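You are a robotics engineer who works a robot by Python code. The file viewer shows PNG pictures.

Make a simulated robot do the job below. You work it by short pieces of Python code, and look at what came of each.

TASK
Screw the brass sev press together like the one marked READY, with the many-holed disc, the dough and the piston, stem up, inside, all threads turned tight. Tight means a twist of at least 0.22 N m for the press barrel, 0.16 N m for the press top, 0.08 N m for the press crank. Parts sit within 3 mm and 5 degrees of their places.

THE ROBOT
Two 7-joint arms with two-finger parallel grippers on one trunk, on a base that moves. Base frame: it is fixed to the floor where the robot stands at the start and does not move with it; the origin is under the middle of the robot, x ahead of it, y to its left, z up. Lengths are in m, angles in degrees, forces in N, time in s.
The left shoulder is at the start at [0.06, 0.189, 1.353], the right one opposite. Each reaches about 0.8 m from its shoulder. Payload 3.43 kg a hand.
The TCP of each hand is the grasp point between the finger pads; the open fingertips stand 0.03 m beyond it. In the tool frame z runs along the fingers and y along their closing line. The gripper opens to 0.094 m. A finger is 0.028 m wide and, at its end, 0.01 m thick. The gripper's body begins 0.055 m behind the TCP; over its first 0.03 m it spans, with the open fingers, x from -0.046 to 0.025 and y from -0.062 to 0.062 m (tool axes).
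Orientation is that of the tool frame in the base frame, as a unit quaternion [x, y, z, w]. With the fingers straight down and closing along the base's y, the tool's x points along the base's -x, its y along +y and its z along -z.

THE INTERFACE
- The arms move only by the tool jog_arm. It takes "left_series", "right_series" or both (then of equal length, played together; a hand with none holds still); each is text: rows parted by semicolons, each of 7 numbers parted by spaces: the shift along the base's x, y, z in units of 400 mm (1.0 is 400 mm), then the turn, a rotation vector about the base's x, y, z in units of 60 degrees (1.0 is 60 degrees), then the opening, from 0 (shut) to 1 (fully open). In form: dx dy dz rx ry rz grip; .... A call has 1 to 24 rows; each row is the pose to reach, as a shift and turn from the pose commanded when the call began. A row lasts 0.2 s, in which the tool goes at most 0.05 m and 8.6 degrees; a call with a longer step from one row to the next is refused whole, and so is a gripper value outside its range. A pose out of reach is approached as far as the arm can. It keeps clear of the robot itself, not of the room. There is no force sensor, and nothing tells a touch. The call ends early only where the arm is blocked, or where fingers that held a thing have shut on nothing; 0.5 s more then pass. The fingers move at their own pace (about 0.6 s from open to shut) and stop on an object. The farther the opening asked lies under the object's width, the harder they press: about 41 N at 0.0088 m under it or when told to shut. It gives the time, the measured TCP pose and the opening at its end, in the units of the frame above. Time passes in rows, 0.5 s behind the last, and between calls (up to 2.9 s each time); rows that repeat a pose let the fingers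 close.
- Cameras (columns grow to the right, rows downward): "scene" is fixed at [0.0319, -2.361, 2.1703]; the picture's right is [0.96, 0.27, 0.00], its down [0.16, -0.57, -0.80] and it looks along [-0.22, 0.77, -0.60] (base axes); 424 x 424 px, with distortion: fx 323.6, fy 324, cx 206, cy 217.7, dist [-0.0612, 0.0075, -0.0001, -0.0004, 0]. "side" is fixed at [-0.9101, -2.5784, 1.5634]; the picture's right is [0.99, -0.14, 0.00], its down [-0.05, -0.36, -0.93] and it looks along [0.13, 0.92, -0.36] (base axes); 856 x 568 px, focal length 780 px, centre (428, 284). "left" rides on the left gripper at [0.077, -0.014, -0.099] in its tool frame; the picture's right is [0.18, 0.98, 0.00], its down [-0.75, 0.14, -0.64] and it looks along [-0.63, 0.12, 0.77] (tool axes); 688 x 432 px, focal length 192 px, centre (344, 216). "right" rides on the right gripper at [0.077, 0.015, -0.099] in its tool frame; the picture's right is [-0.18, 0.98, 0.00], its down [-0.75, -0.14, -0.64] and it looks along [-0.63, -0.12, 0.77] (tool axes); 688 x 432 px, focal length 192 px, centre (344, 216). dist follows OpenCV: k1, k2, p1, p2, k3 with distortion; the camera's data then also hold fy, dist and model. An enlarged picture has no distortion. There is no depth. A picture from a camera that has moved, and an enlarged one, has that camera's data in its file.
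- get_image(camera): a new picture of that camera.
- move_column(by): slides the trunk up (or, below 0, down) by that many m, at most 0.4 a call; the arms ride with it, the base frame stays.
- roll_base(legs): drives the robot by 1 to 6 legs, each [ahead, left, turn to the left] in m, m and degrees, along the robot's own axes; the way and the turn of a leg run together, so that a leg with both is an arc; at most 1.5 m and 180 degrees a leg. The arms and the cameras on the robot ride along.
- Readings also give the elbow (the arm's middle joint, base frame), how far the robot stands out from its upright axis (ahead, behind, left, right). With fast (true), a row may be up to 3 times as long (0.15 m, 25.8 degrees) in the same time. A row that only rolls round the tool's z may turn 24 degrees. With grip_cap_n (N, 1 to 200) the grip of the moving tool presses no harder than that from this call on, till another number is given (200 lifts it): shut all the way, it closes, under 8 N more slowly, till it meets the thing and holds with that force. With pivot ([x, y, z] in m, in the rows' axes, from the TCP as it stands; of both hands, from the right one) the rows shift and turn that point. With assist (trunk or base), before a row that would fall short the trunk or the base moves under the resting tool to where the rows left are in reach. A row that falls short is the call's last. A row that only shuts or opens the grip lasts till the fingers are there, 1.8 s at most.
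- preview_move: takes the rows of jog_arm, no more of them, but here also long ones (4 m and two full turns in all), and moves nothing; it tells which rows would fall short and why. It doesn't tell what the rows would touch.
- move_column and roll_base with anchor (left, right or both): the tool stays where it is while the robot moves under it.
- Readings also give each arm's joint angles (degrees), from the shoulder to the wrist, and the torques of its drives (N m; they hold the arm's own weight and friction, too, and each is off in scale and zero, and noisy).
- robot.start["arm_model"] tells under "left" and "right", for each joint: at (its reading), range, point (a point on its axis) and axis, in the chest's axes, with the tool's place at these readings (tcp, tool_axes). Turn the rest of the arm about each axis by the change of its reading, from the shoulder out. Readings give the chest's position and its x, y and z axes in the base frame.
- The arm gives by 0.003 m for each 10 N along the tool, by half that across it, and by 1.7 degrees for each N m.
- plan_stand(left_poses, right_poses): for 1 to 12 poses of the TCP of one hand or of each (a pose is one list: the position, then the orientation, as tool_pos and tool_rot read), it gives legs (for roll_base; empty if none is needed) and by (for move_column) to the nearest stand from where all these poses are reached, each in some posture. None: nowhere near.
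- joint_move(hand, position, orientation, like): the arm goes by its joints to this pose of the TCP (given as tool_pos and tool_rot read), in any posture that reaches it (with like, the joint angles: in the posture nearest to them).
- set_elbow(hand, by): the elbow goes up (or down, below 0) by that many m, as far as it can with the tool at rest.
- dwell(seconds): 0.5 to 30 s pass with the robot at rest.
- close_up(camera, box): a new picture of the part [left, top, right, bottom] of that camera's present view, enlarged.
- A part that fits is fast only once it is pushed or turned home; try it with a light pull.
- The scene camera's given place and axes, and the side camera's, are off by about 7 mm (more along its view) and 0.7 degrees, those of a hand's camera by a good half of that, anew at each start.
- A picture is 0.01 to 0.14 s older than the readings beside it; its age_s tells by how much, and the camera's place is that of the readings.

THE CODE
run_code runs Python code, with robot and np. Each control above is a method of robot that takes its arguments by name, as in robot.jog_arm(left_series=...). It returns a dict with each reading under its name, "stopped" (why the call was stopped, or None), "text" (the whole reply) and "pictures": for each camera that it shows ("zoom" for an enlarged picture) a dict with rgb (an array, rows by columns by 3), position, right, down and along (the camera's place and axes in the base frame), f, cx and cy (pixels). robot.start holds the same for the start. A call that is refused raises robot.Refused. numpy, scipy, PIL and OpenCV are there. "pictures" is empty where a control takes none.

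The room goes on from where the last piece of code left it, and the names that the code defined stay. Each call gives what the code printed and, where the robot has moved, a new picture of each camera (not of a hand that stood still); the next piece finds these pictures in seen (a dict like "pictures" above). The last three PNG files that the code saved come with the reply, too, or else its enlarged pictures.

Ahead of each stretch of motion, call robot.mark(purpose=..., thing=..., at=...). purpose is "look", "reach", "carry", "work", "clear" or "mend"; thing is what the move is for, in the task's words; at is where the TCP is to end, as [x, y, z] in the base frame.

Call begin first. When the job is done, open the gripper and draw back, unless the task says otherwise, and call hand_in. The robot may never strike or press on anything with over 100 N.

Request:
begin()

```text
The code runs in /workdir/runs/start0.
time: 0.0
left_tool_pos: [0.3352, 0.49, 1.1331]
left_tool_rot: [0.001, 1.0, 0.001, -0.001]
left_width: 0.0941
left_joint angles: [47.5, 26.9, 32.9, 86.3, 0.0, 33.9, -47.5]
left_joint torques: [-0.18, -12.56, -9.58, -2.18, -0.16, -0.01, 0.1]
left_elbow: [0.2125, 0.3538, 1.5411]
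right_tool_pos: [0.4069, -0.2765, 1.1578]
right_tool_rot: [0.0, 1.0, -0.001, 0.0]
right_width: 0.094
right_joint angles: [14.3, 20.3, 27.1, 103.6, 0.0, 29.0, -14.3]
right_joint torques: [1.0, -12.78, -7.4, -3.13, 0.19, 0.03, 0.04]
right_elbow: [0.2481, -0.2365, 1.5804]
trunk travel left (down, up): [-0.925, 0.065]
robot x, y, heading: [0.0035, 0.0019, -0.1]
stands out: [0.457, 0.23, 0.551, 0.338]
chest position: [0.0014, 0.0011, 1.3525]
chest axes: [[1.0, 0.0, -0.0014], [0.0, 1.0, -0.0006], [0.0014, 0.0006, 1.0]]
at 0 s; pictures: scene, right, left, side
```

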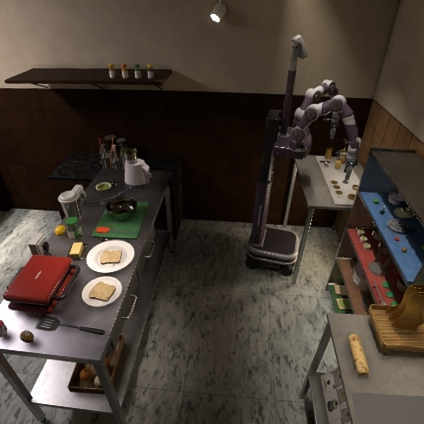

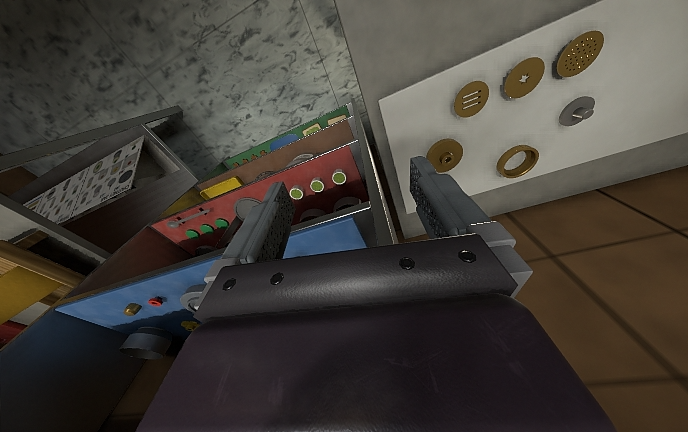

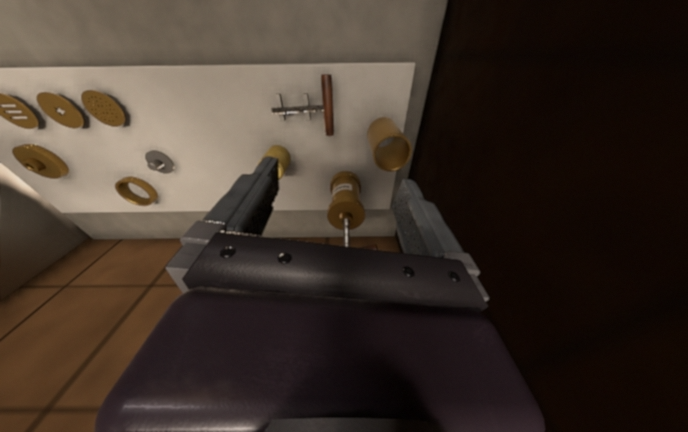

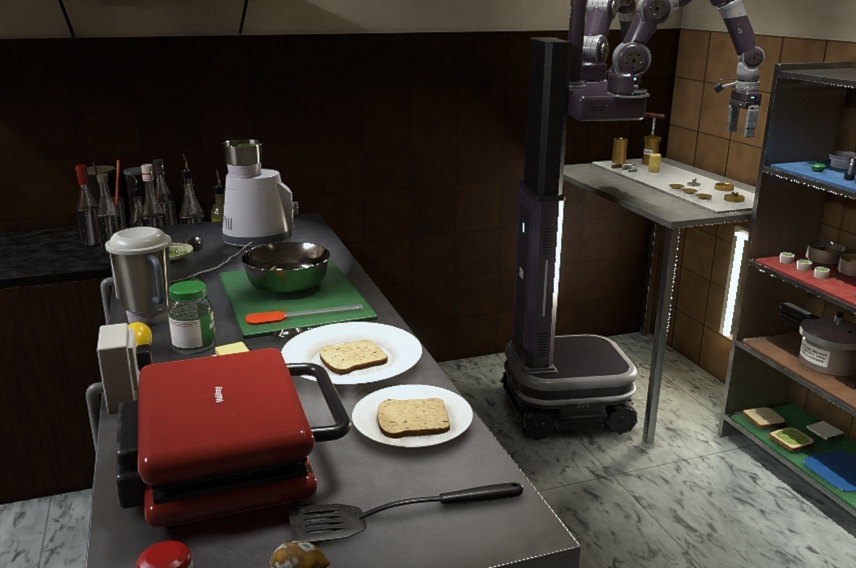

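```python
from PIL import Image
import json
print(robot.start.keys())
print(robot.start['arm_model'])
for k,v in robot.start['pictures'].items():
    print(k,{a:(b if a!='rgb' else b.shape) for a,b in v.items()})
def zoom(cam,box,name):
    r=robot.close_up(camera=cam,box=box)
    p=r['pictures']['zoom']
    Image.fromarray(p['rgb']).save(name+'.png')
    print(name,{a:(b if a!='rgb' else b.shape) for a,b in p.items()})
    return p
z1=zoom('side',[590,100,690,190],'z1')
z2=zoom('side',[650,140,770,230],'z2')
z3=zoom('left',[250,55,430,255],'z3')
```

```text
dict_keys(['stopped', 'text', 'time', 'left_tool_pos', 'left_tool_rot', 'left_width', 'left_joint angles', 'left_joint torques', 'left_elbow', 'right_tool_pos', 'right_tool_rot', 'right_width', 'right_joint angles', 'right_joint torques', 'right_elbow', 'trunk travel left (down, up)', 'robot x, y, heading', 'stands out', 'chest position', 'chest axes', 'pictures', 'arm_model'])
{'left': {'at': [47.51, 26.88, 32.86, 86.34, 0.03, 33.9, -47.54], 'range': [[-129.0, 129.0], [-18.0, 155.0], [-26.0, 95.0], [2.0, 147.0], [-164.0, 164.0], [-115.0, 55.0], [-172.0, 172.0]], 'point': [[0.0583, 0.188, -0.0994], [0.0581, 0.188, 0.0006], [0.1064, 0.2408, 0.1423], [0.2108, 0.3548, 0.1926], [0.2629, 0.4116, 0.1402], [0.3324, 0.4874, -0.0123], [0.3326, 0.4875, -0.0823]], 'axis': [[-0.0014, -0.0006, 1.0], [-0.7374, 0.6754, -0.0006], [-0.7374, 0.6754, -0.0006], [-0.7374, 0.6754, -0.0006], [-0.3781, -0.412, 0.829], [-0.7377, 0.6752, -0.0008], [-0.0018, -0.0007, 1.0]], 'slides': [False, False, False, False, False, False, False], 'tcp': [0.3328, 0.4876, -0.2173], 'tool_axes': [[-1.0, 0.0001, -0.0018], [0.0001, 1.0, 0.0007], [0.0018, 0.0007, -1.0]]}, 'right': {'at': [14.34, 20.27, 27.1, 103.62, 0.0, 28.99, -14.34], 'range': [[-129.0, 129.0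], [-18.0, 155.0], [-26.0, 95.0], [2.0, 147.0], [-164.0, 164.0], [-115.0, 55.0], [-172.0, 172.0]], 'point': [[0.0583, -0.1896, -0.0996], [0.0581, -0.1897, 0.0004], [0.1112, -0.2034, 0.1494], [0.247, -0.2382, 0.2315], [0.3171, -0.2561, 0.1728], [0.4038, -0.2781, 0.012], [0.4039, -0.2781, -0.058]], 'axis': [[0.0014, 0.0006, -1.0], [0.2477, 0.9688, 0.001], [0.2477, 0.9688, 0.001], [0.2477, 0.9688, 0.001], [0.4711, -0.1196, -0.8739], [0.2477, 0.9688, 0.001], [0.0017, 0.0006, -1.0]], 'slides': [False, False, False, False, False, False, False], 'tcp': [0.4041, -0.278, -0.193], 'tool_axes': [[-1.0, 0.0, -0.0017], [0.0, 1.0, 0.0006], [0.0017, 0.0006, -1.0]]}}
scene {'position': array([ 0.0319, -2.361 ,  2.1703]), 'right': array([0.9628, 0.2704, 0.    ]), 'down': array([ 0.1613, -0.5742, -0.8027]), 'along': array([-0.217 ,  0.7728, -0.5964]), 'f': 323.6, 'cx': 206.0, 'cy': 217.7, 'fy': 324.0, 'dist': array([-0.0612,  0.0075, -0.0001, -0.0004,  0.    ]), 'model': 'radial', 'age_s': 0.049, 'rgb': (424, 424, 3)}
right {'position': array([ 0.3308, -0.2621,  1.2575]), 'right': array([ 1.835e-01,  9.830e-01, -6.000e-04]), 'down': array([ 0.7538, -0.1403,  0.6419]), 'along': array([ 0.6309, -0.1183, -0.7668]), 'f': 191.6, 'cx': 344.0, 'cy': 216.0, 'age_s': 0.049, 'rgb': (432, 688, 3)}
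left {'position': array([0.2595, 0.4743, 1.2318]), 'right': array([-0.1854,  0.9826, -0.0012]), 'down': array([0.7541, 0.1431, 0.641 ]), 'along': array([ 0.6301,  0.1179, -0.7675]), 'f': 191.6, 'cx': 344.0, 'cy': 216.0, 'age_s': 0.021, 'rgb': (432, 688, 3)}
side {'position': array([-0.9101, -2.5784,  1.5634]), 'right': array([ 0.9905, -0.1375,  0.    ]), 'down': array([-0.0494, -0.3561, -0.9331]), 'along': array([ 0.1283,  0.9243, -0.3595]), 'f': 780.3, 'cx': 428.0, 'cy': 284.0, 'age_s': 0.06, 'rgb': (568, 856, 3)}
z1 {'position': array([-0.9101, -2.5784,  1.5634]), 'right': array([ 0.9905, -0.1375,  0.    ]), 'down': array([-0.0494, -0.3561, -0.9331]), 'along': array([ 0.1283,  0.9243, -0.3595]), 'f': 4924.5, 'cx': -910.0, 'cy': 1161.2, 'age_s': 0.06, 'rgb': (568, 856, 3)}
z2 {'position': array([-0.9101, -2.5784,  1.5634]), 'right': array([ 0.9905, -0.1375,  0.    ]), 'down': array([-0.0494, -0.3561, -0.9331]), 'along': array([ 0.1283,  0.9243, -0.3595]), 'f': 4924.5, 'cx': -1351.7, 'cy': 908.8, 'age_s': 0.06, 'rgb': (568, 856, 3)}
z3 {'position': array([0.2595, 0.4743, 1.2318]), 'right': array([-0.1854,  0.9826, -0.0012]), 'down': array([0.7541, 0.1431, 0.641 ]), 'along': array([ 0.6301,  0.1179, -0.7675]), 'f': 413.8, 'cx': 352.6, 'cy': 347.8, 'age_s': 0.021, 'rgb': (432, 688, 3)}
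at 0 s; pictures: z1.png, z2.png, z3.png
```

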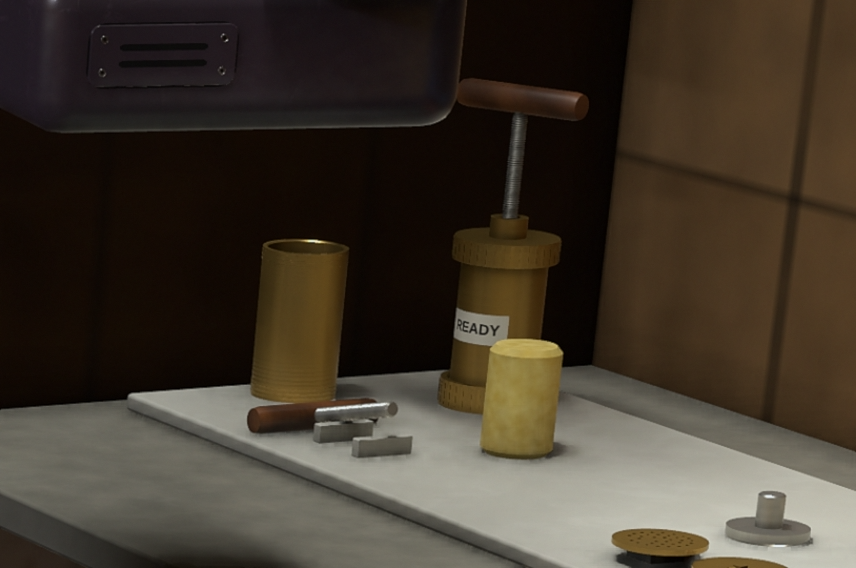

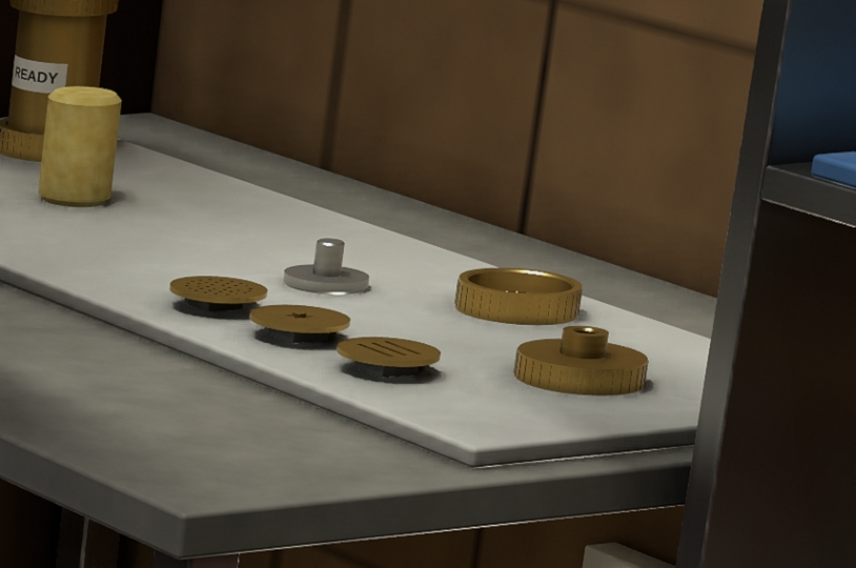

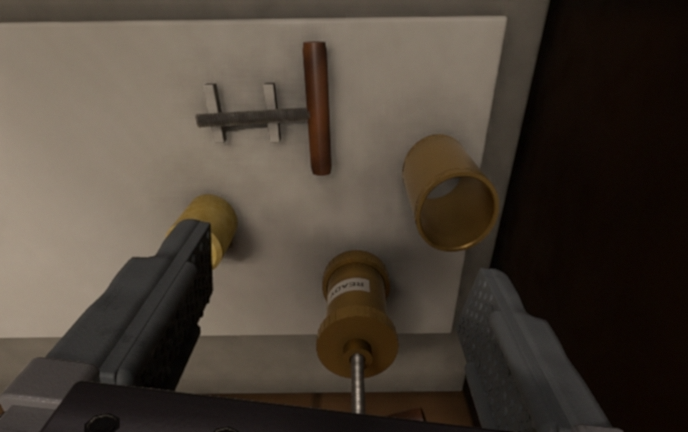

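```python
z4=zoom('right',[410,15,630,200],'z4')
z5=zoom('left',[0,70,200,220],'z5')
z6=zoom('scene',[300,130,380,210],'z6')
```

```text
z4 {'position': array([ 0.3308, -0.2621,  1.2575]), 'right': array([ 1.835e-01,  9.830e-01, -6.000e-04]), 'down': array([ 0.7538, -0.1403,  0.6419]), 'along': array([ 0.6309, -0.1183, -0.7668]), 'f': 447.3, 'cx': -67.0, 'cy': 469.4, 'age_s': 0.049, 'rgb': (432, 688, 3)}
z5 {'position': array([0.2595, 0.4743, 1.2318]), 'right': array([-0.1854,  0.9826, -0.0012]), 'down': array([0.7541, 0.1431, 0.641 ]), 'along': array([ 0.6301,  0.1179, -0.7675]), 'f': 551.7, 'cx': 990.7, 'cy': 420.5, 'age_s': 0.021, 'rgb': (432, 688, 3)}
z6 {'position': array([ 0.0319, -2.361 ,  2.1703]), 'right': array([0.9628, 0.2704, 0.    ]), 'down': array([ 0.1613, -0.5742, -0.8027]), 'along': array([-0.217 ,  0.7728, -0.5964]), 'f': 1643.8, 'cx': -480.4, 'cy': 459.2, 'age_s': 0.049, 'rgb': (424, 424, 3)}
at 0 s; pictures: z4.png, z5.png, z6.png
```

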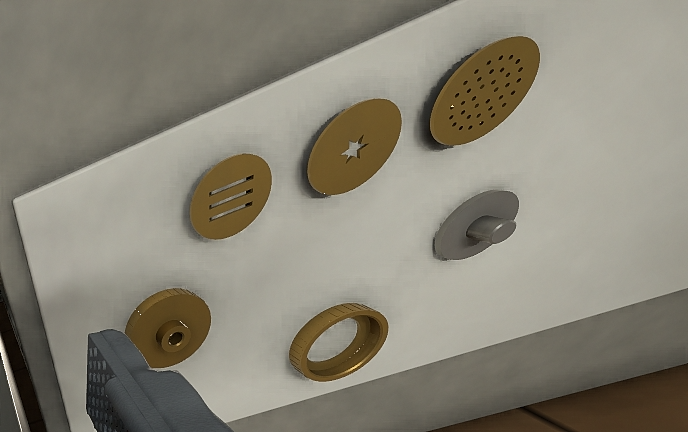

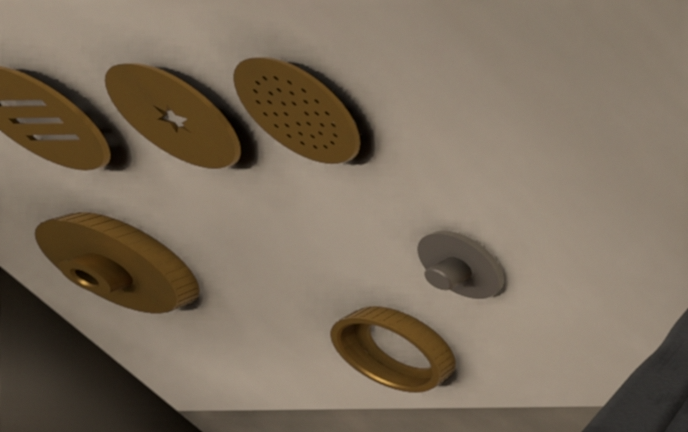

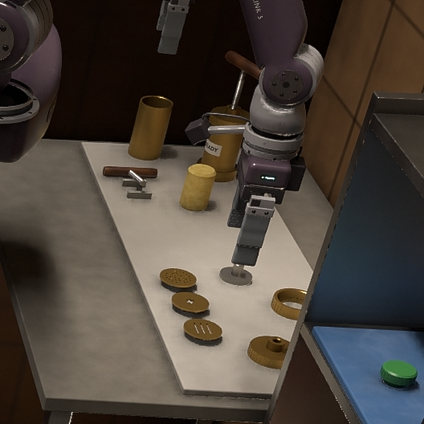

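```python
def zoom(cam,box,name,up=1,gain=1.0):
    r=robot.close_up(camera=cam,box=box)
    p=r['pictures']['zoom']
    im=Image.fromarray(np.clip(p['rgb'].astype(float)*gain,0,255).astype(np.uint8))
    if up!=1: im=im.resize((int(im.width*up),int(im.height*up)),Image.LANCZOS)
    im.save(name+'.png')
    return p
z7=zoom('left',[350,108,435,178],'z7',1.5,1.6)
z8=zoom('left',[260,68,350,140],'z8',1.5,1.5)
z9=zoom('side',[605,125,675,175],'z9',1.3,1.5)
```

```text
at 0 s; pictures: z7.png, z8.png, z9.png
```

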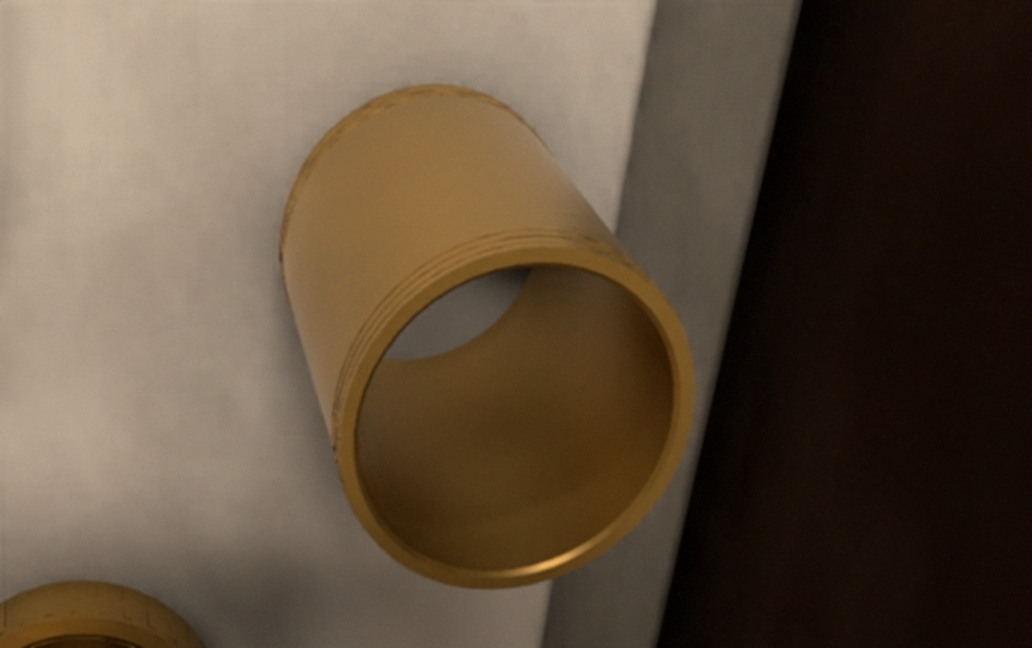

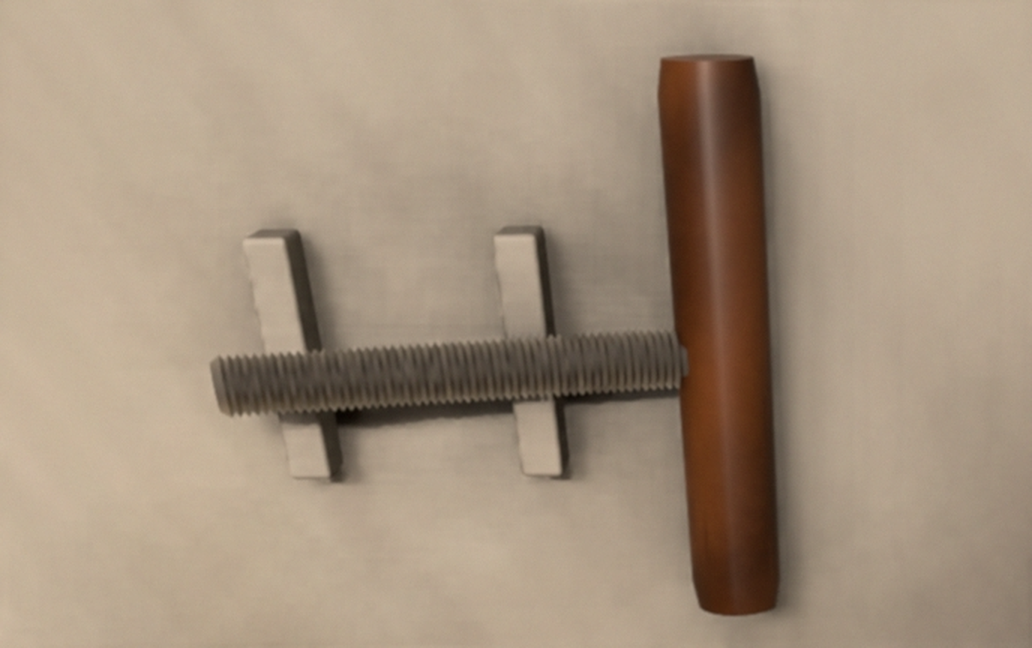

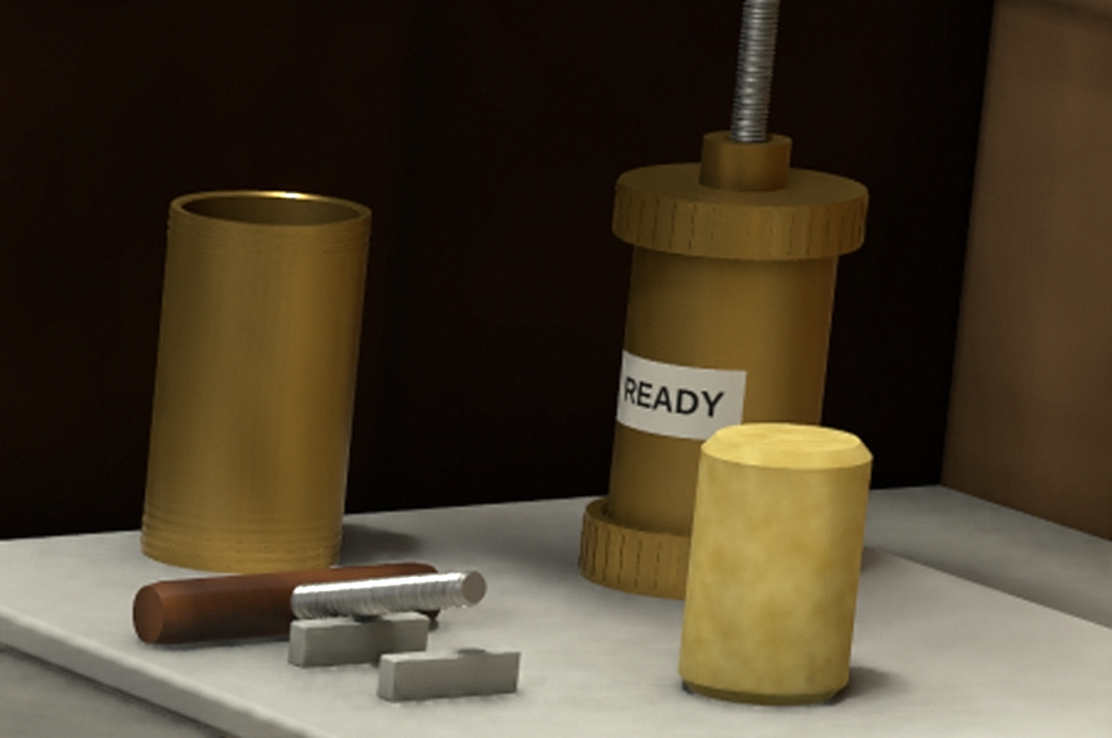

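```python
import cv2
from scipy.spatial.transform import Rotation as R
from scipy.optimize import least_squares
np.set_printoptions(precision=4,suppress=True,linewidth=150)
def ray(p,u,v):
    d=p['along']+p['right']*(u-p['cx'])/p['f']+p['down']*(v-p['cy'])/p['f']
    return np.array(p['position']),d/np.linalg.norm(d)
def proj(p,X):
    d=np.asarray(X)-p['position']
    z=d@p['along']
    return np.stack([p['cx']+p['f']*(d@p['right'])/z,p['cy']+p['f']*(d@p['down'])/z],-1)
def tri(obs):
    A=np.zeros((3,3));b=np.zeros(3)
    for p,u,v in obs:
        o,d=ray(p,u,v);M=np.eye(3)-np.outer(d,d);A+=M;b+=M@o
    X=np.linalg.solve(A,b)
    return X,[np.linalg.norm(np.cross(X-ray(p,u,v)[0],ray(p,u,v)[1])).round(4) for p,u,v in obs]
def onz(p,u,v,z):
    o,d=ray(p,u,v);return o+d*(z-o[2])/d[2]
print('star',tri([(z4,354,149),(z5,173,117)]),tri([(z4,354,149),(z5,173,117),(z2,300,316),(z6,190,301)]))
print('stem',tri([(z4,501,231),(z5,438,278)]),tri([(z4,501,231),(z5,438,278),(z2,330,242)]))
print('tophole',tri([(z4,176,338),(z5,86,276)]),tri([(z4,176,338),(z5,86,276),(z2,585,331)]))
print('barrel top',tri([(z3,457,211),(z1,306,246),(z6,156,102)]))
print('mat L',tri([(z3,507,16),(z1,128,394),(z6,81,142)]))
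print('mat R',tri([(z4,13,200),(z2,474,452),(z6,184,390)]))
za=zoom('right',[490,135,545,185],'za',1.5,1.5)
zb=zoom('right',[545,25,615,135],'zb',1.5,1.5)
zc=zoom('side',[665,170,755,210],'zc',1.5,1.5)
```

```text
star (array([0.4146, 0.0217, 0.8743]), [np.float64(0.0014), np.float64(0.0014)]) (array([0.4195, 0.0197, 0.865 ]), [np.float64(0.0085), np.float64(0.0065), np.float64(0.0123), np.float64(0.0205)])
stem (array([0.4869, 0.141 , 0.8873]), [np.float64(0.0018), np.float64(0.0018)]) (array([0.4855, 0.142 , 0.8832]), [np.float64(0.0017), np.float64(0.0057), np.float64(0.0068)])
tophole (array([ 0.528 , -0.0859,  0.8897]), [np.float64(0.0011), np.float64(0.0011)]) (array([ 0.5266, -0.0851,  0.8853]), [np.float64(0.0022), np.float64(0.0055), np.float64(0.0074)])
barrel top (array([0.365 , 0.5722, 0.9417]), [np.float64(0.0069), np.float64(0.0172), np.float64(0.0206)])
mat L (array([0.2541, 0.5885, 0.8432]), [np.float64(0.0081), np.float64(0.0159), np.float64(0.0224)])
mat R (array([ 0.4103, -0.2093,  0.8424]), [np.float64(0.0043), np.float64(0.0129), np.float64(0.015)])
at 0 s; pictures: za.png, zb.png, zc.png
```

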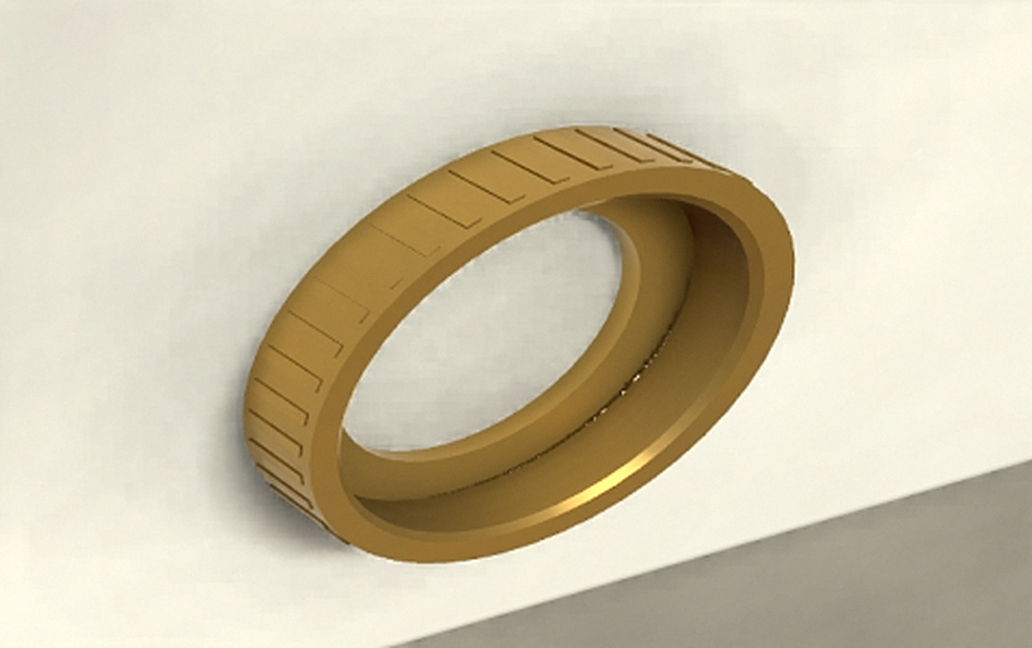

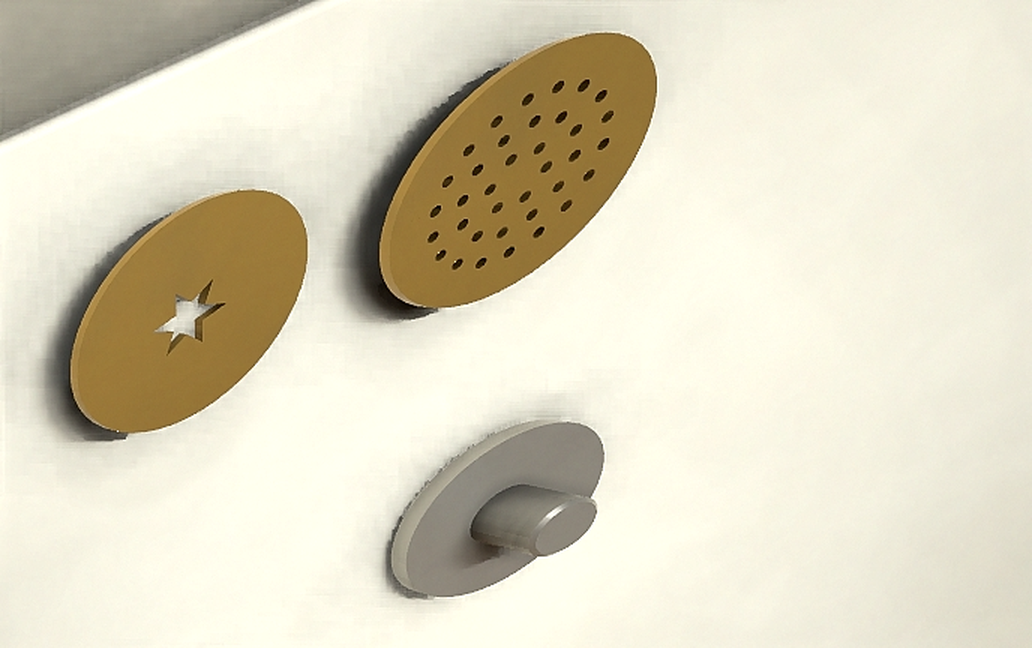

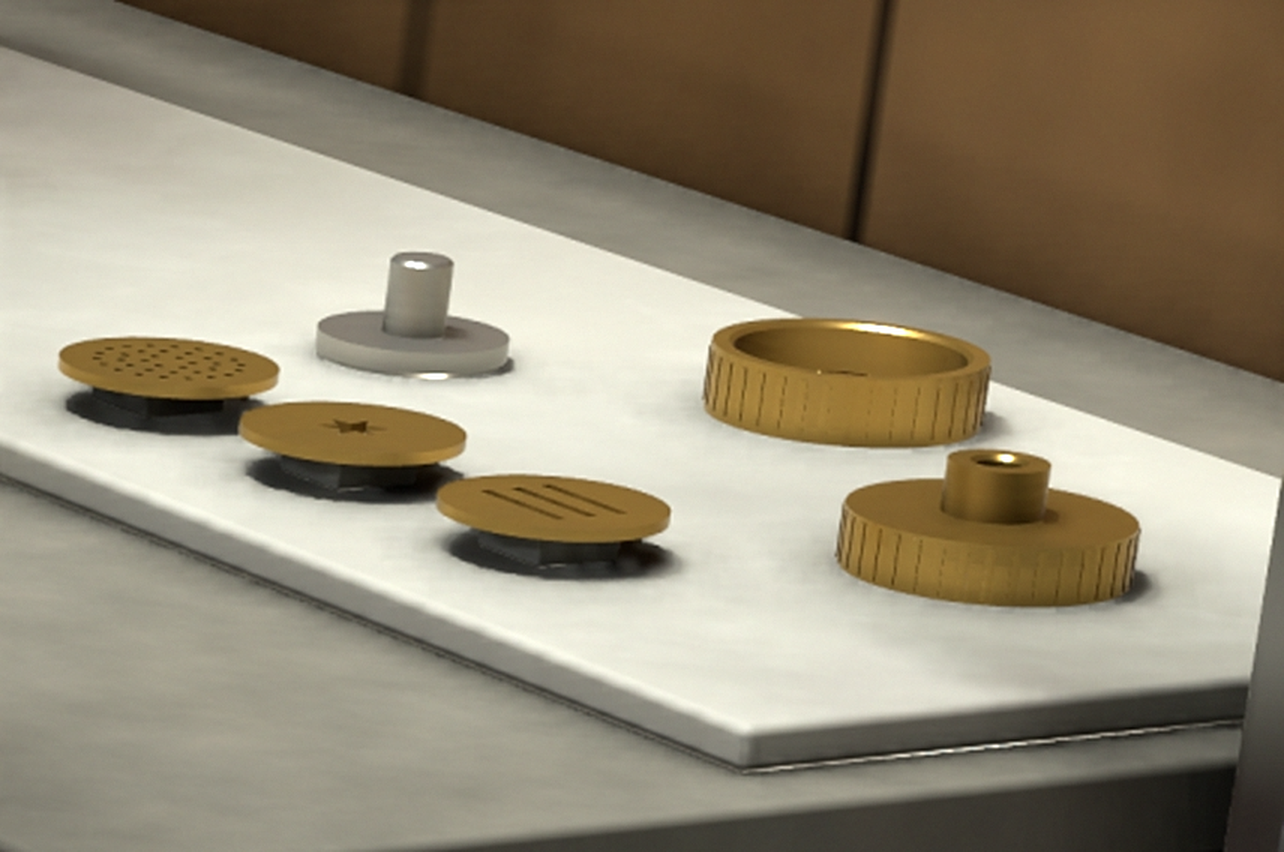

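```python
zd=zoom('right',[380,145,520,255],'zd',1.5,1.8)
ze=zoom('right',[200,170,330,280],'ze',1.5,2.2)
zf=zoom('side',[690,50,790,150],'zf',1.3,2.0)
```

```text
at 0 s; pictures: zd.png, ze.png, zf.png
```

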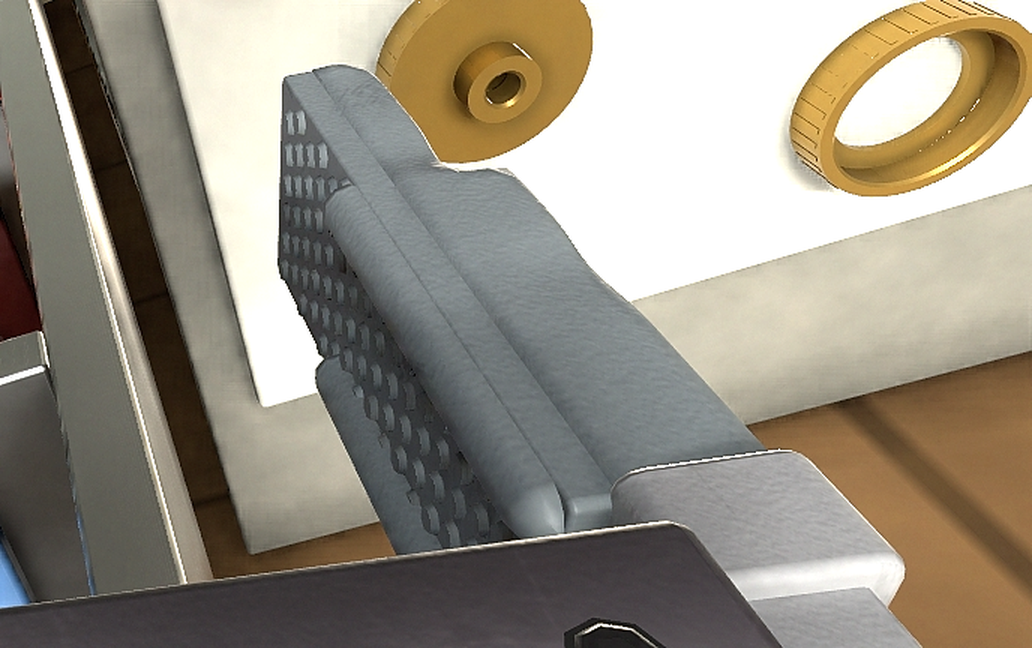

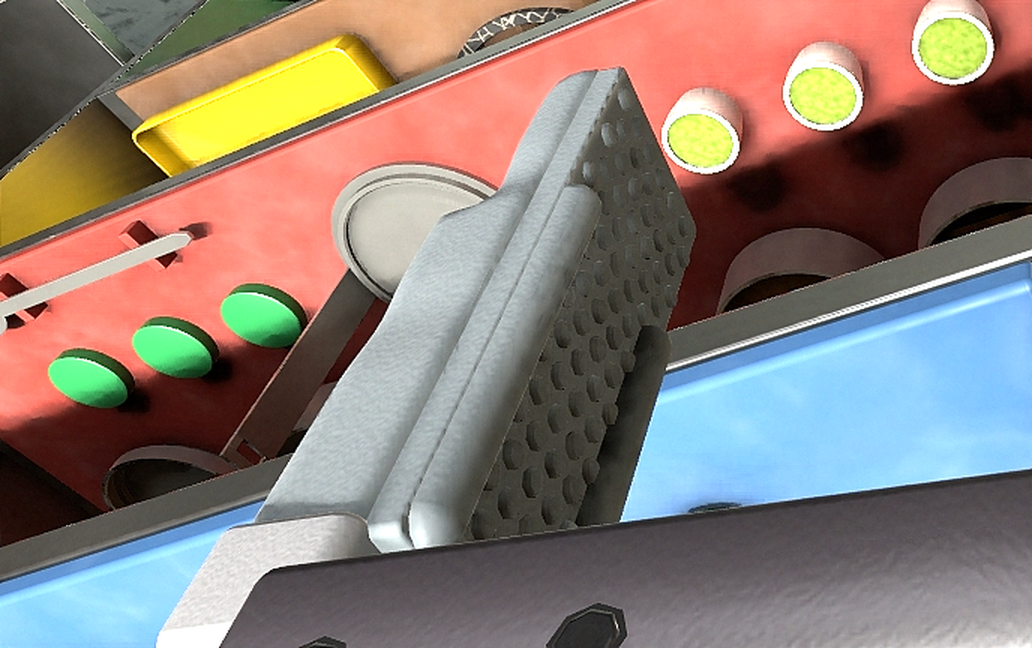

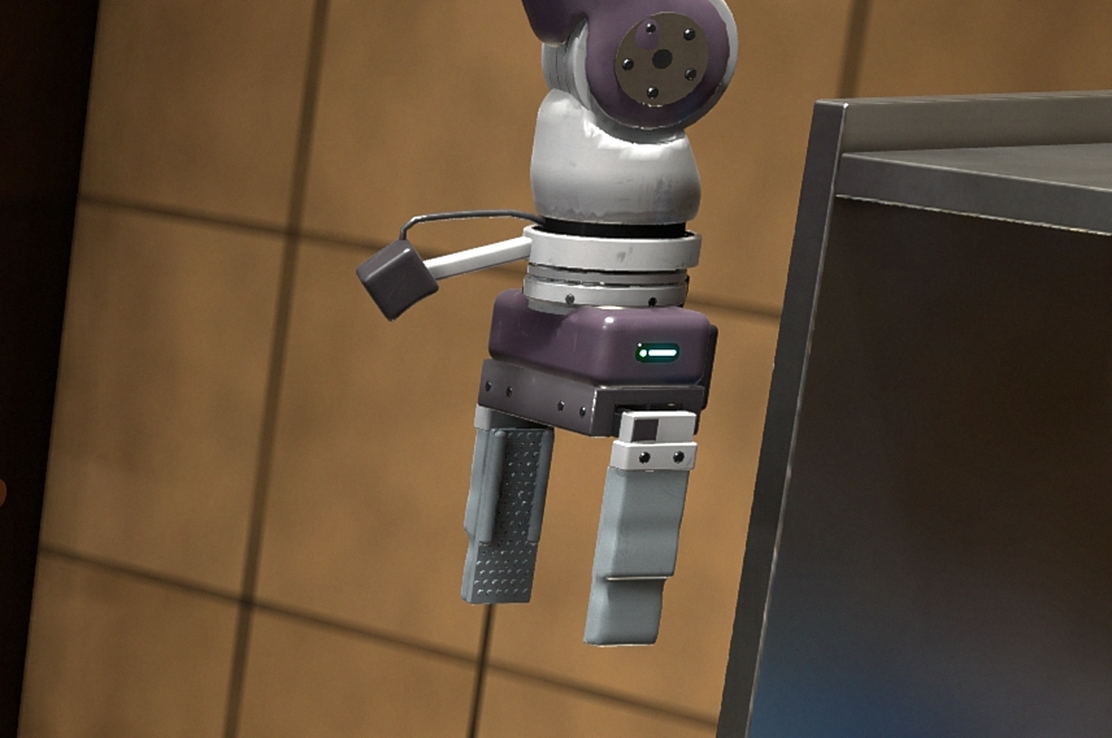

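```python
S=robot.start
def T_of(r,h):
    return np.array(r[h+'_tool_pos']),R.from_quat(r[h+'_tool_rot'])
def cam_in_tool(p,r,h):
    t,Rt=T_of(r,h);Ri=Rt.inv()
    q=dict(p);q['position']=Ri.apply(p['position']-t)
    for k in('right','down','along'):q[k]=Ri.apply(p[k])
    return q
for h in('left','right'):
    q=cam_in_tool(S['pictures'][h],S,h);print(h,q['position'],q['right'],q['down'],q['along'])
qd=cam_in_tool(zd,S,'right');qe=cam_in_tool(ze,S,'right')
for q,u,v in[(qd,283,78),(qd,278,268),(qe,622,67),(qe,695,232),(qd,365,68),(qe,560,78)]:
    print(onz(q,u/1.5,v/1.5,0.03))
zg=zoom('left',[370,170,500,280],'zg',1.5,2.5)
zh=zoom('left',[170,145,310,255],'zh',1.5,2.5)
zi=zoom('right',[200,225,520,310],'zi',1.5,2.5)
print(S['text'])
```

```text
left [ 0.0759 -0.0157 -0.0986] [0.1874 0.9822 0.0035] [-0.7525  0.1459 -0.6422] [-0.6314  0.1176  0.7665]
right [ 0.0761  0.0142 -0.0997] [-0.1835  0.983  -0.0014] [-0.7538 -0.1416 -0.6416] [-0.6309 -0.1168  0.767 ]
[0.013  0.0503 0.03  ]
[-0.0143  0.0505  0.03  ]
[ 0.0121 -0.0452  0.03  ]
[-0.0156 -0.0452  0.03  ]
[0.0124 0.0598 0.03  ]
[ 0.012  -0.0538  0.03  ]
time: 0.0
left_tool_pos: [0.3352, 0.49, 1.1331]
left_tool_rot: [0.001, 1.0, 0.001, -0.001]
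left_width: 0.0941
left_joint angles: [47.5, 26.9, 32.9, 86.3, 0.0, 33.9, -47.5]
left_joint torques: [-0.18, -12.56, -9.58, -2.18, -0.16, -0.01, 0.1]
left_elbow: [0.2125, 0.3538, 1.5411]
right_tool_pos: [0.4069, -0.2765, 1.1578]
right_tool_rot: [0.0, 1.0, -0.001, 0.0]
right_width: 0.094
right_joint angles: [14.3, 20.3, 27.1, 103.6, 0.0, 29.0, -14.3]
right_joint torques: [1.0, -12.78, -7.4, -3.13, 0.19, 0.03, 0.04]
right_elbow: [0.2481, -0.2365, 1.5804]
trunk travel left (down, up): [-0.925, 0.065]
robot x, y, heading: [0.0035, 0.0019, -0.1]
stands out: [0.457, 0.23, 0.551, 0.338]
chest position: [0.0014, 0.0011, 1.3525]
chest axes: [[1.0, 0.0, -0.0014], [0.0, 1.0, -0.0006], [0.0014, 0.0006, 1.0]]
at 0 s; pictures: zg.png, zh.png, zi.png
```

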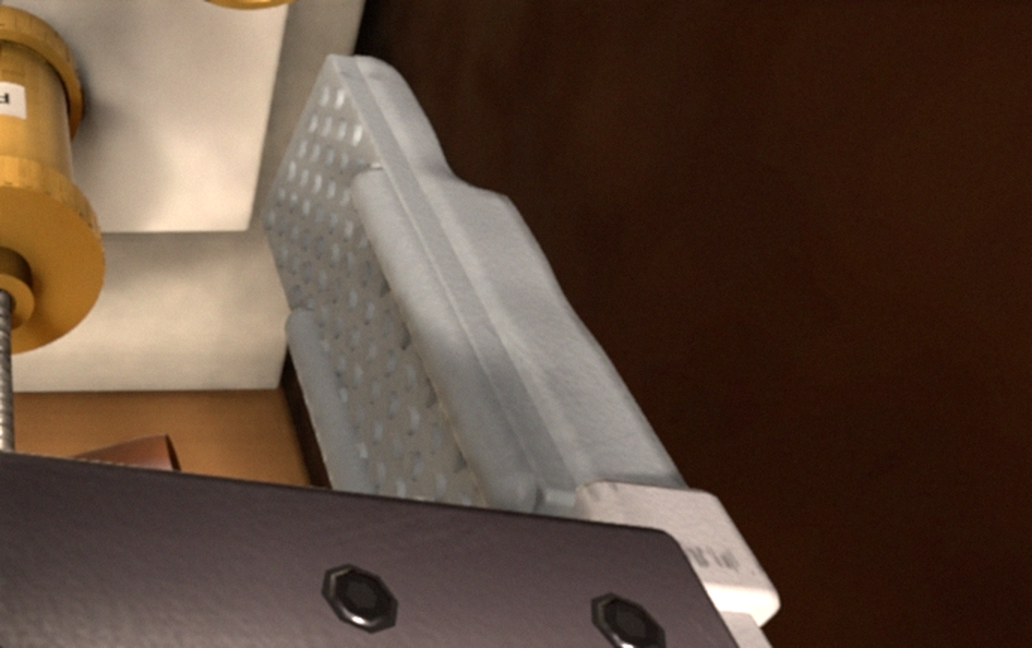

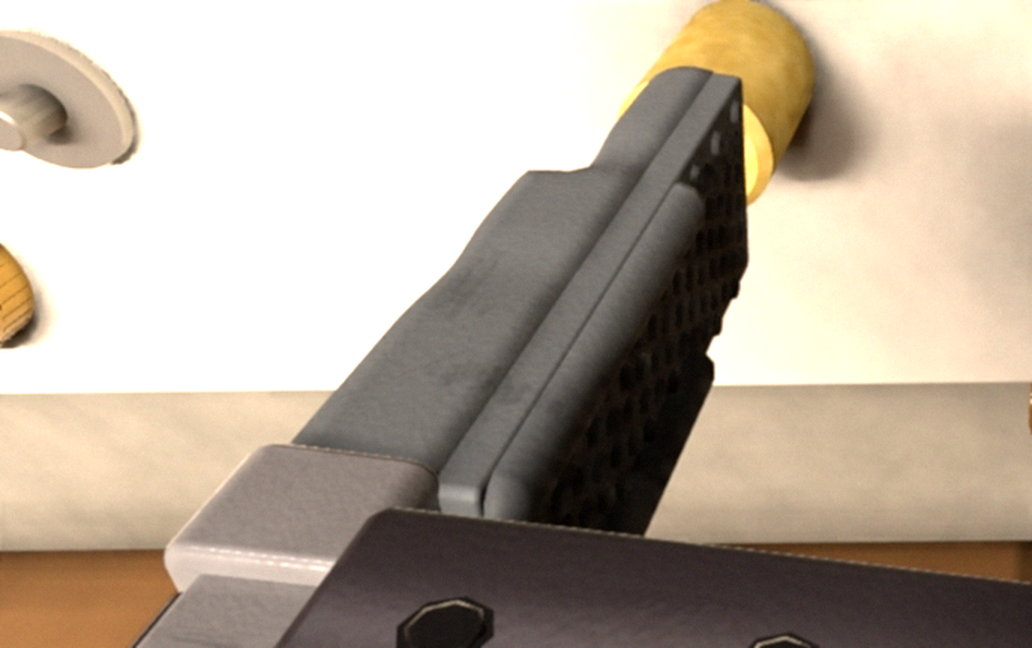

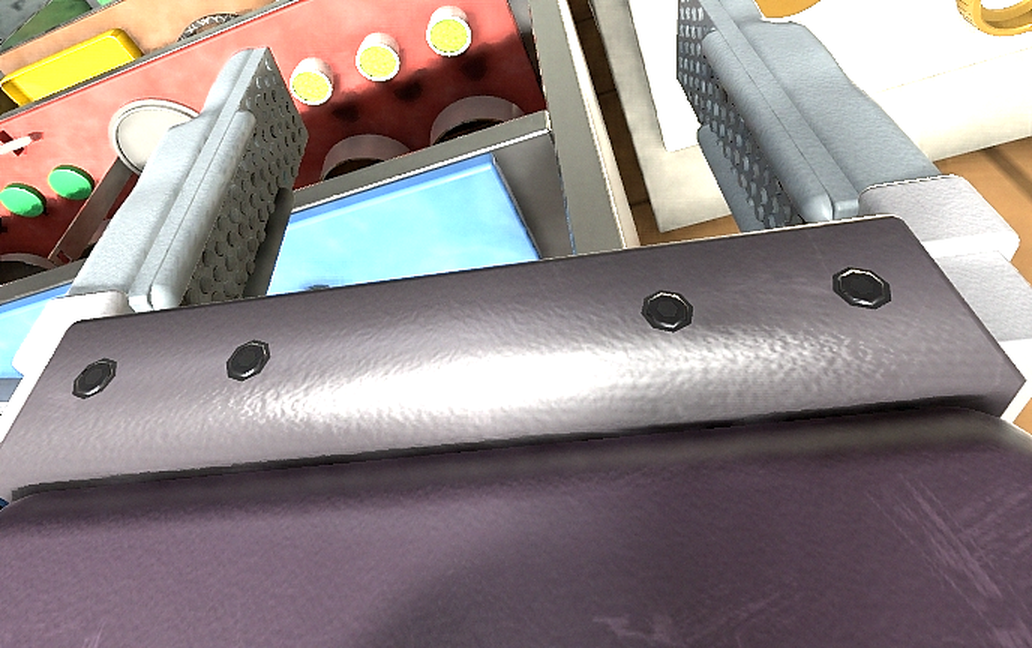

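```python
import time
CAMS=['left','right','side','scene']
corr={c:np.zeros(6) for c in CAMS}
def fix(p,cam,c=None):
    c=corr[cam] if c is None else c
    M=np.stack([p['right'],p['down'],p['along']],1)
    U,_,Vt=np.linalg.svd(M);M=U@Vt
    q=dict(p);q['position']=p['position']+M@c[:3]
    M2=M@R.from_rotvec(c[3:]).as_matrix()
    q['right'],q['down'],q['along']=M2.T
    return q
k=1/1.5
pts={'star':[('right',zb,188*k,316*k),('left',z5,173,117),('side',zc,352*k,427*k),('scene',z6,190,301)],
'holes':[('right',zb,519*k,172*k),('left',z5,295,111),('side',zc,169*k,362*k),('scene',z6,178,277)],
'stem':[('right',zb,566*k,528*k),('left',z5,438,278),('side',zc,422*k,260*k)],
'tophole':[('right',zd,505*k,88*k),('left',z5,86,276),('side',zc,1000*k,461*k)],
'ring':[('right',za,553*k,365*k),('left',z5,385,355),('side',zc,850*k,349*k)],
'barrel':[('left',z7,512*k,415*k),('side',z9,271/1.3,208/1.3),('scene',z6,156,102)],
'matL':[('left',z3,507,16),('side',z1,128,394),('scene',z6,81,142)],
'matR':[('right',z4,14,201),('side',zc,748*k,735*k),('scene',z6,184,390)],
'r2a':[('left',z8,244*k,238*k),('side',z9,391/1.3,662/1.3)],
'r2b':[('left',z8,291*k,477*k),('side',z9,520/1.3,653/1.3)],
'r1a':[('left',z8,495*k,235*k),('side',z9,302/1.3,628/1.3)],
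'tip':[('left',z8,214*k,386*k),('side',z9,474/1.3,588/1.3)],
}
tips=[('right',zd,283,78,1,1),('right',zd,278,268,-1,1),('right',ze,622,67,1,-1),('right',ze,695,232,-1,-1),
('left',zg,330,55,1,1),('left',zg,260,215,-1,1),('left',zh,741,78,1,-1),('left',zh,748,262,-1,-1)]
names=list(pts)
X0=np.array([tri([(p,u,v) for c,p,u,v in pts[n]])[0] for n in names])
def res(x):
    cs={c:x[6*i:6*i+6] for i,c in enumerate(CAMS)};X=x[24:].reshape(-1,3);r=[]
    for c in CAMS:
        s=0.55 if c in('left','right') else 1
        r+=list(cs[c][:3]/(0.005*s))+list(cs[c][3:]/np.radians(0.5*s))
    for n,P in zip(names,X):
        for c,p,u,v in pts[n]: r+=list((proj(fix(p,c,cs[c]),P)-[u,v])/1.5)
    for c,p,u,v,sx,sy in tips:
        r+=list((proj(cam_in_tool(fix(p,c,cs[c]),S,c),[0.0137*sx,0.0473*sy,0.03])-[u*k,v*k])/4)
    r.append((X[names.index('matL')][2]-X[names.index('matR')][2])/0.001)
    return np.array(r)
sol=least_squares(res,np.r_[np.zeros(24),X0.ravel()])
for i,c in enumerate(CAMS): corr[c]=sol.x[6*i:6*i+6];print(c,corr[c][:3],np.degrees(corr[c][3:]))
for n,P in zip(names,sol.x[24:].reshape(-1,3)):print(n,P)
print(np.abs(sol.fun).max(),sol.cost)
```

```text
left [ 0.0048  0.0019 -0.0025] [ 0.1585 -0.1158  0.2966]
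right [-0.0022 -0.0003  0.0006] [ 0.166  -0.3041  0.3222]
side [0.0039 0.0037 0.0006] [ 0.1005  0.1102 -0.2925]
scene [ 0.0004 -0.0004 -0.0006] [ 0.2316 -0.3815 -0.5665]
star [0.4138 0.0197 0.8721]
holes [0.3973 0.092  0.872 ]
stem [0.4884 0.1401 0.8853]
tophole [ 0.5276 -0.0893  0.8877]
ring [0.5696 0.0649 0.8775]
barrel [0.3534 0.5687 0.9571]
matL [0.2454 0.5883 0.8567]
matR [ 0.4027 -0.2147  0.8572]
r2a [0.3246 0.3772 0.8693]
r2b [0.3639 0.3842 0.8692]
r1a [0.3161 0.4216 0.869 ]
tip [0.3453 0.3763 0.8893]
1.727936005191076 14.24251738567169
at 0 s; pictures: none, as the robot has not moved
```

```python
from scipy.ndimage import map_coordinates,gaussian_filter
from PIL import ImageDraw
cur={c:S['pictures'][c] for c in CAMS}
def snap(cam):
    r=robot.get_image(camera=cam);cur[cam]=r['pictures'][cam];return cur[cam]
def zat(cam,X,rad):
    p=fix(cur[cam],cam);uv=proj(p,X);d=np.asarray(X)-p['position']
    h=p['f']*rad/(d@p['along'])*np.linalg.norm(d)/(d@p['along'])
    H,W=cur[cam]['rgb'].shape[:2]
    h=max(h,H/12)
    b=[max(0,uv[0]-h),max(0,uv[1]-h),min(W,uv[0]+h),min(H,uv[1]+h)]
    q=robot.close_up(camera=cam,box=[int(round(x)) for x in b])['pictures']['zoom'];q['cam']=cam
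    return q
def circ(C,r,a=None,n=(0,0,1)):
    a=np.linspace(0,2*np.pi,120,endpoint=False) if a is None else a
    n=np.array(n,float);n/=np.linalg.norm(n);e1=np.array([1,0,0.]) if abs(n[0])<0.9 else np.array([0,1.,0]);e1=e1-n*(e1@n);e1/=np.linalg.norm(e1);e2=np.cross(n,e1)
    return np.asarray(C)+r*(np.outer(np.cos(a),e1)+np.outer(np.sin(a),e2))
def show(p,name,curves=(),dots=(),up=1.5,gain=1.5,save=True):
    im=Image.fromarray(np.clip(p['rgb']*float(gain),0,255).astype(np.uint8));im=im.resize((int(im.width*up),int(im.height*up)),Image.LANCZOS)
    d=ImageDraw.Draw(im);q=fix(p,p['cam'])
    cols=['red','cyan','lime','magenta','blue','white']
    for i,c in enumerate(curves):
        for u,v in proj(q,c)*up: d.ellipse([u-.7,v-.7,u+.7,v+.7],fill=cols[i%6])
    for u,v in dots: d.ellipse([u*up-1,v*up-1,u*up+1,v*up+1],fill='blue')
    if save: im.save(name+'.png')
    return im
def P(p,cam):p['cam']=cam;return p
for p in(z1,z2,z9,zc,zf):P(p,'side')
for p in(z3,z5,z7,z8,zg,zh):P(p,'left')
for p in(z4,za,zb,zd,ze,zi):P(p,'right')
P(z6,'scene')
def cfit(p,uvs,z,up=1.5):
    q=fix(p,p['cam']);A=np.array([onz(q,u/up,v/up,z)[:2] for u,v in uvs])
    s=least_squares(lambda x:np.linalg.norm(A-x[:2],axis=1)-x[2],np.r_[A.mean(0),0.03])
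    return s.x,np.abs(s.fun).max().round(4)
print('ring out',cfit(za,[(794,265),(685,166),(430,562),(311,470),(500,220),(660,482)],0.8775))
print('ring chamfer',cfit(za,[(764,275),(670,194),(440,541),(332,462)],0.8775))
print('disc',cfit(zb,[(657,85),(610,32),(437,307),(388,255),(560,248)],0.872))
print('barrel out',cfit(z7,[(694,395),(550,249),(500,588),(338,440)],0.9571),cfit(z7,[(675,395),(550,264),(500,571),(356,440)],0.9571))
print('piston',cfit(zb,[(604,455),(568,421),(443,596),(407,560)],0.8645))
for n,p,u,v in[('matFR',zd,262*k,406*k),('matFL',zg,250*k,231*k)]:print(n,onz(fix(p,p['cam']),u,v,0.857))
for n,p,u,v in[('tabFR',zd,250*k,553*k),('tabFL',zg,278*k,388*k),('tabNR',z2,185,516),('tabNR',z6,45,401)]:print(n,onz(fix(p,p['cam']),u,v,0.847))
print('dough',tri([(fix(z9,'side'),786/1.3,440/1.3),(fix(z6,'scene'),202,171)]))
print('ready boss',tri([(fix(z9,'side'),748/1.3,137/1.3),(fix(z3,'left'),358,356)]))
zs=zat('side',[0.49,0.51,0.96],0.11);show(zs,'a')
zl=zat('left',[0.49,0.51,0.96],0.07);show(zl,'b')
zm=zat('scene',[0.1,0.1,0.9],0.7);show(zm,'c',up=2,gain=2)
```

```text
ring out (array([0.5714, 0.0649, 0.0341]), np.float64(0.0009))
ring chamfer (array([0.571 , 0.0639, 0.03  ]), np.float64(0.0002))
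disc (array([0.3981, 0.0919, 0.0274]), np.float64(0.0001))
barrel out (array([0.3552, 0.5699, 0.028 ]), np.float64(0.0002)) (array([0.3548, 0.5697, 0.0252]), np.float64(0.0))
piston (array([0.489 , 0.141 , 0.0242]), np.float64(0.0001))
matFR [ 0.6822 -0.1608  0.857 ]
matFL [0.525  0.6441 0.857 ]
tabFR [ 0.7913 -0.1629  0.847 ]
tabFL [0.6223 0.694  0.847 ]
tabNR [ 0.2144 -0.2768  0.847 ]
tabNR [ 0.2124 -0.2855  0.847 ]
dough (array([0.4311, 0.3763, 0.9266]), [np.float64(0.0016), np.float64(0.0016)])
ready boss (array([0.4737, 0.5225, 0.9826]), [np.float64(0.0012), np.float64(0.0012)])
at 0 s; pictures: a.png, b.png, c.png
```

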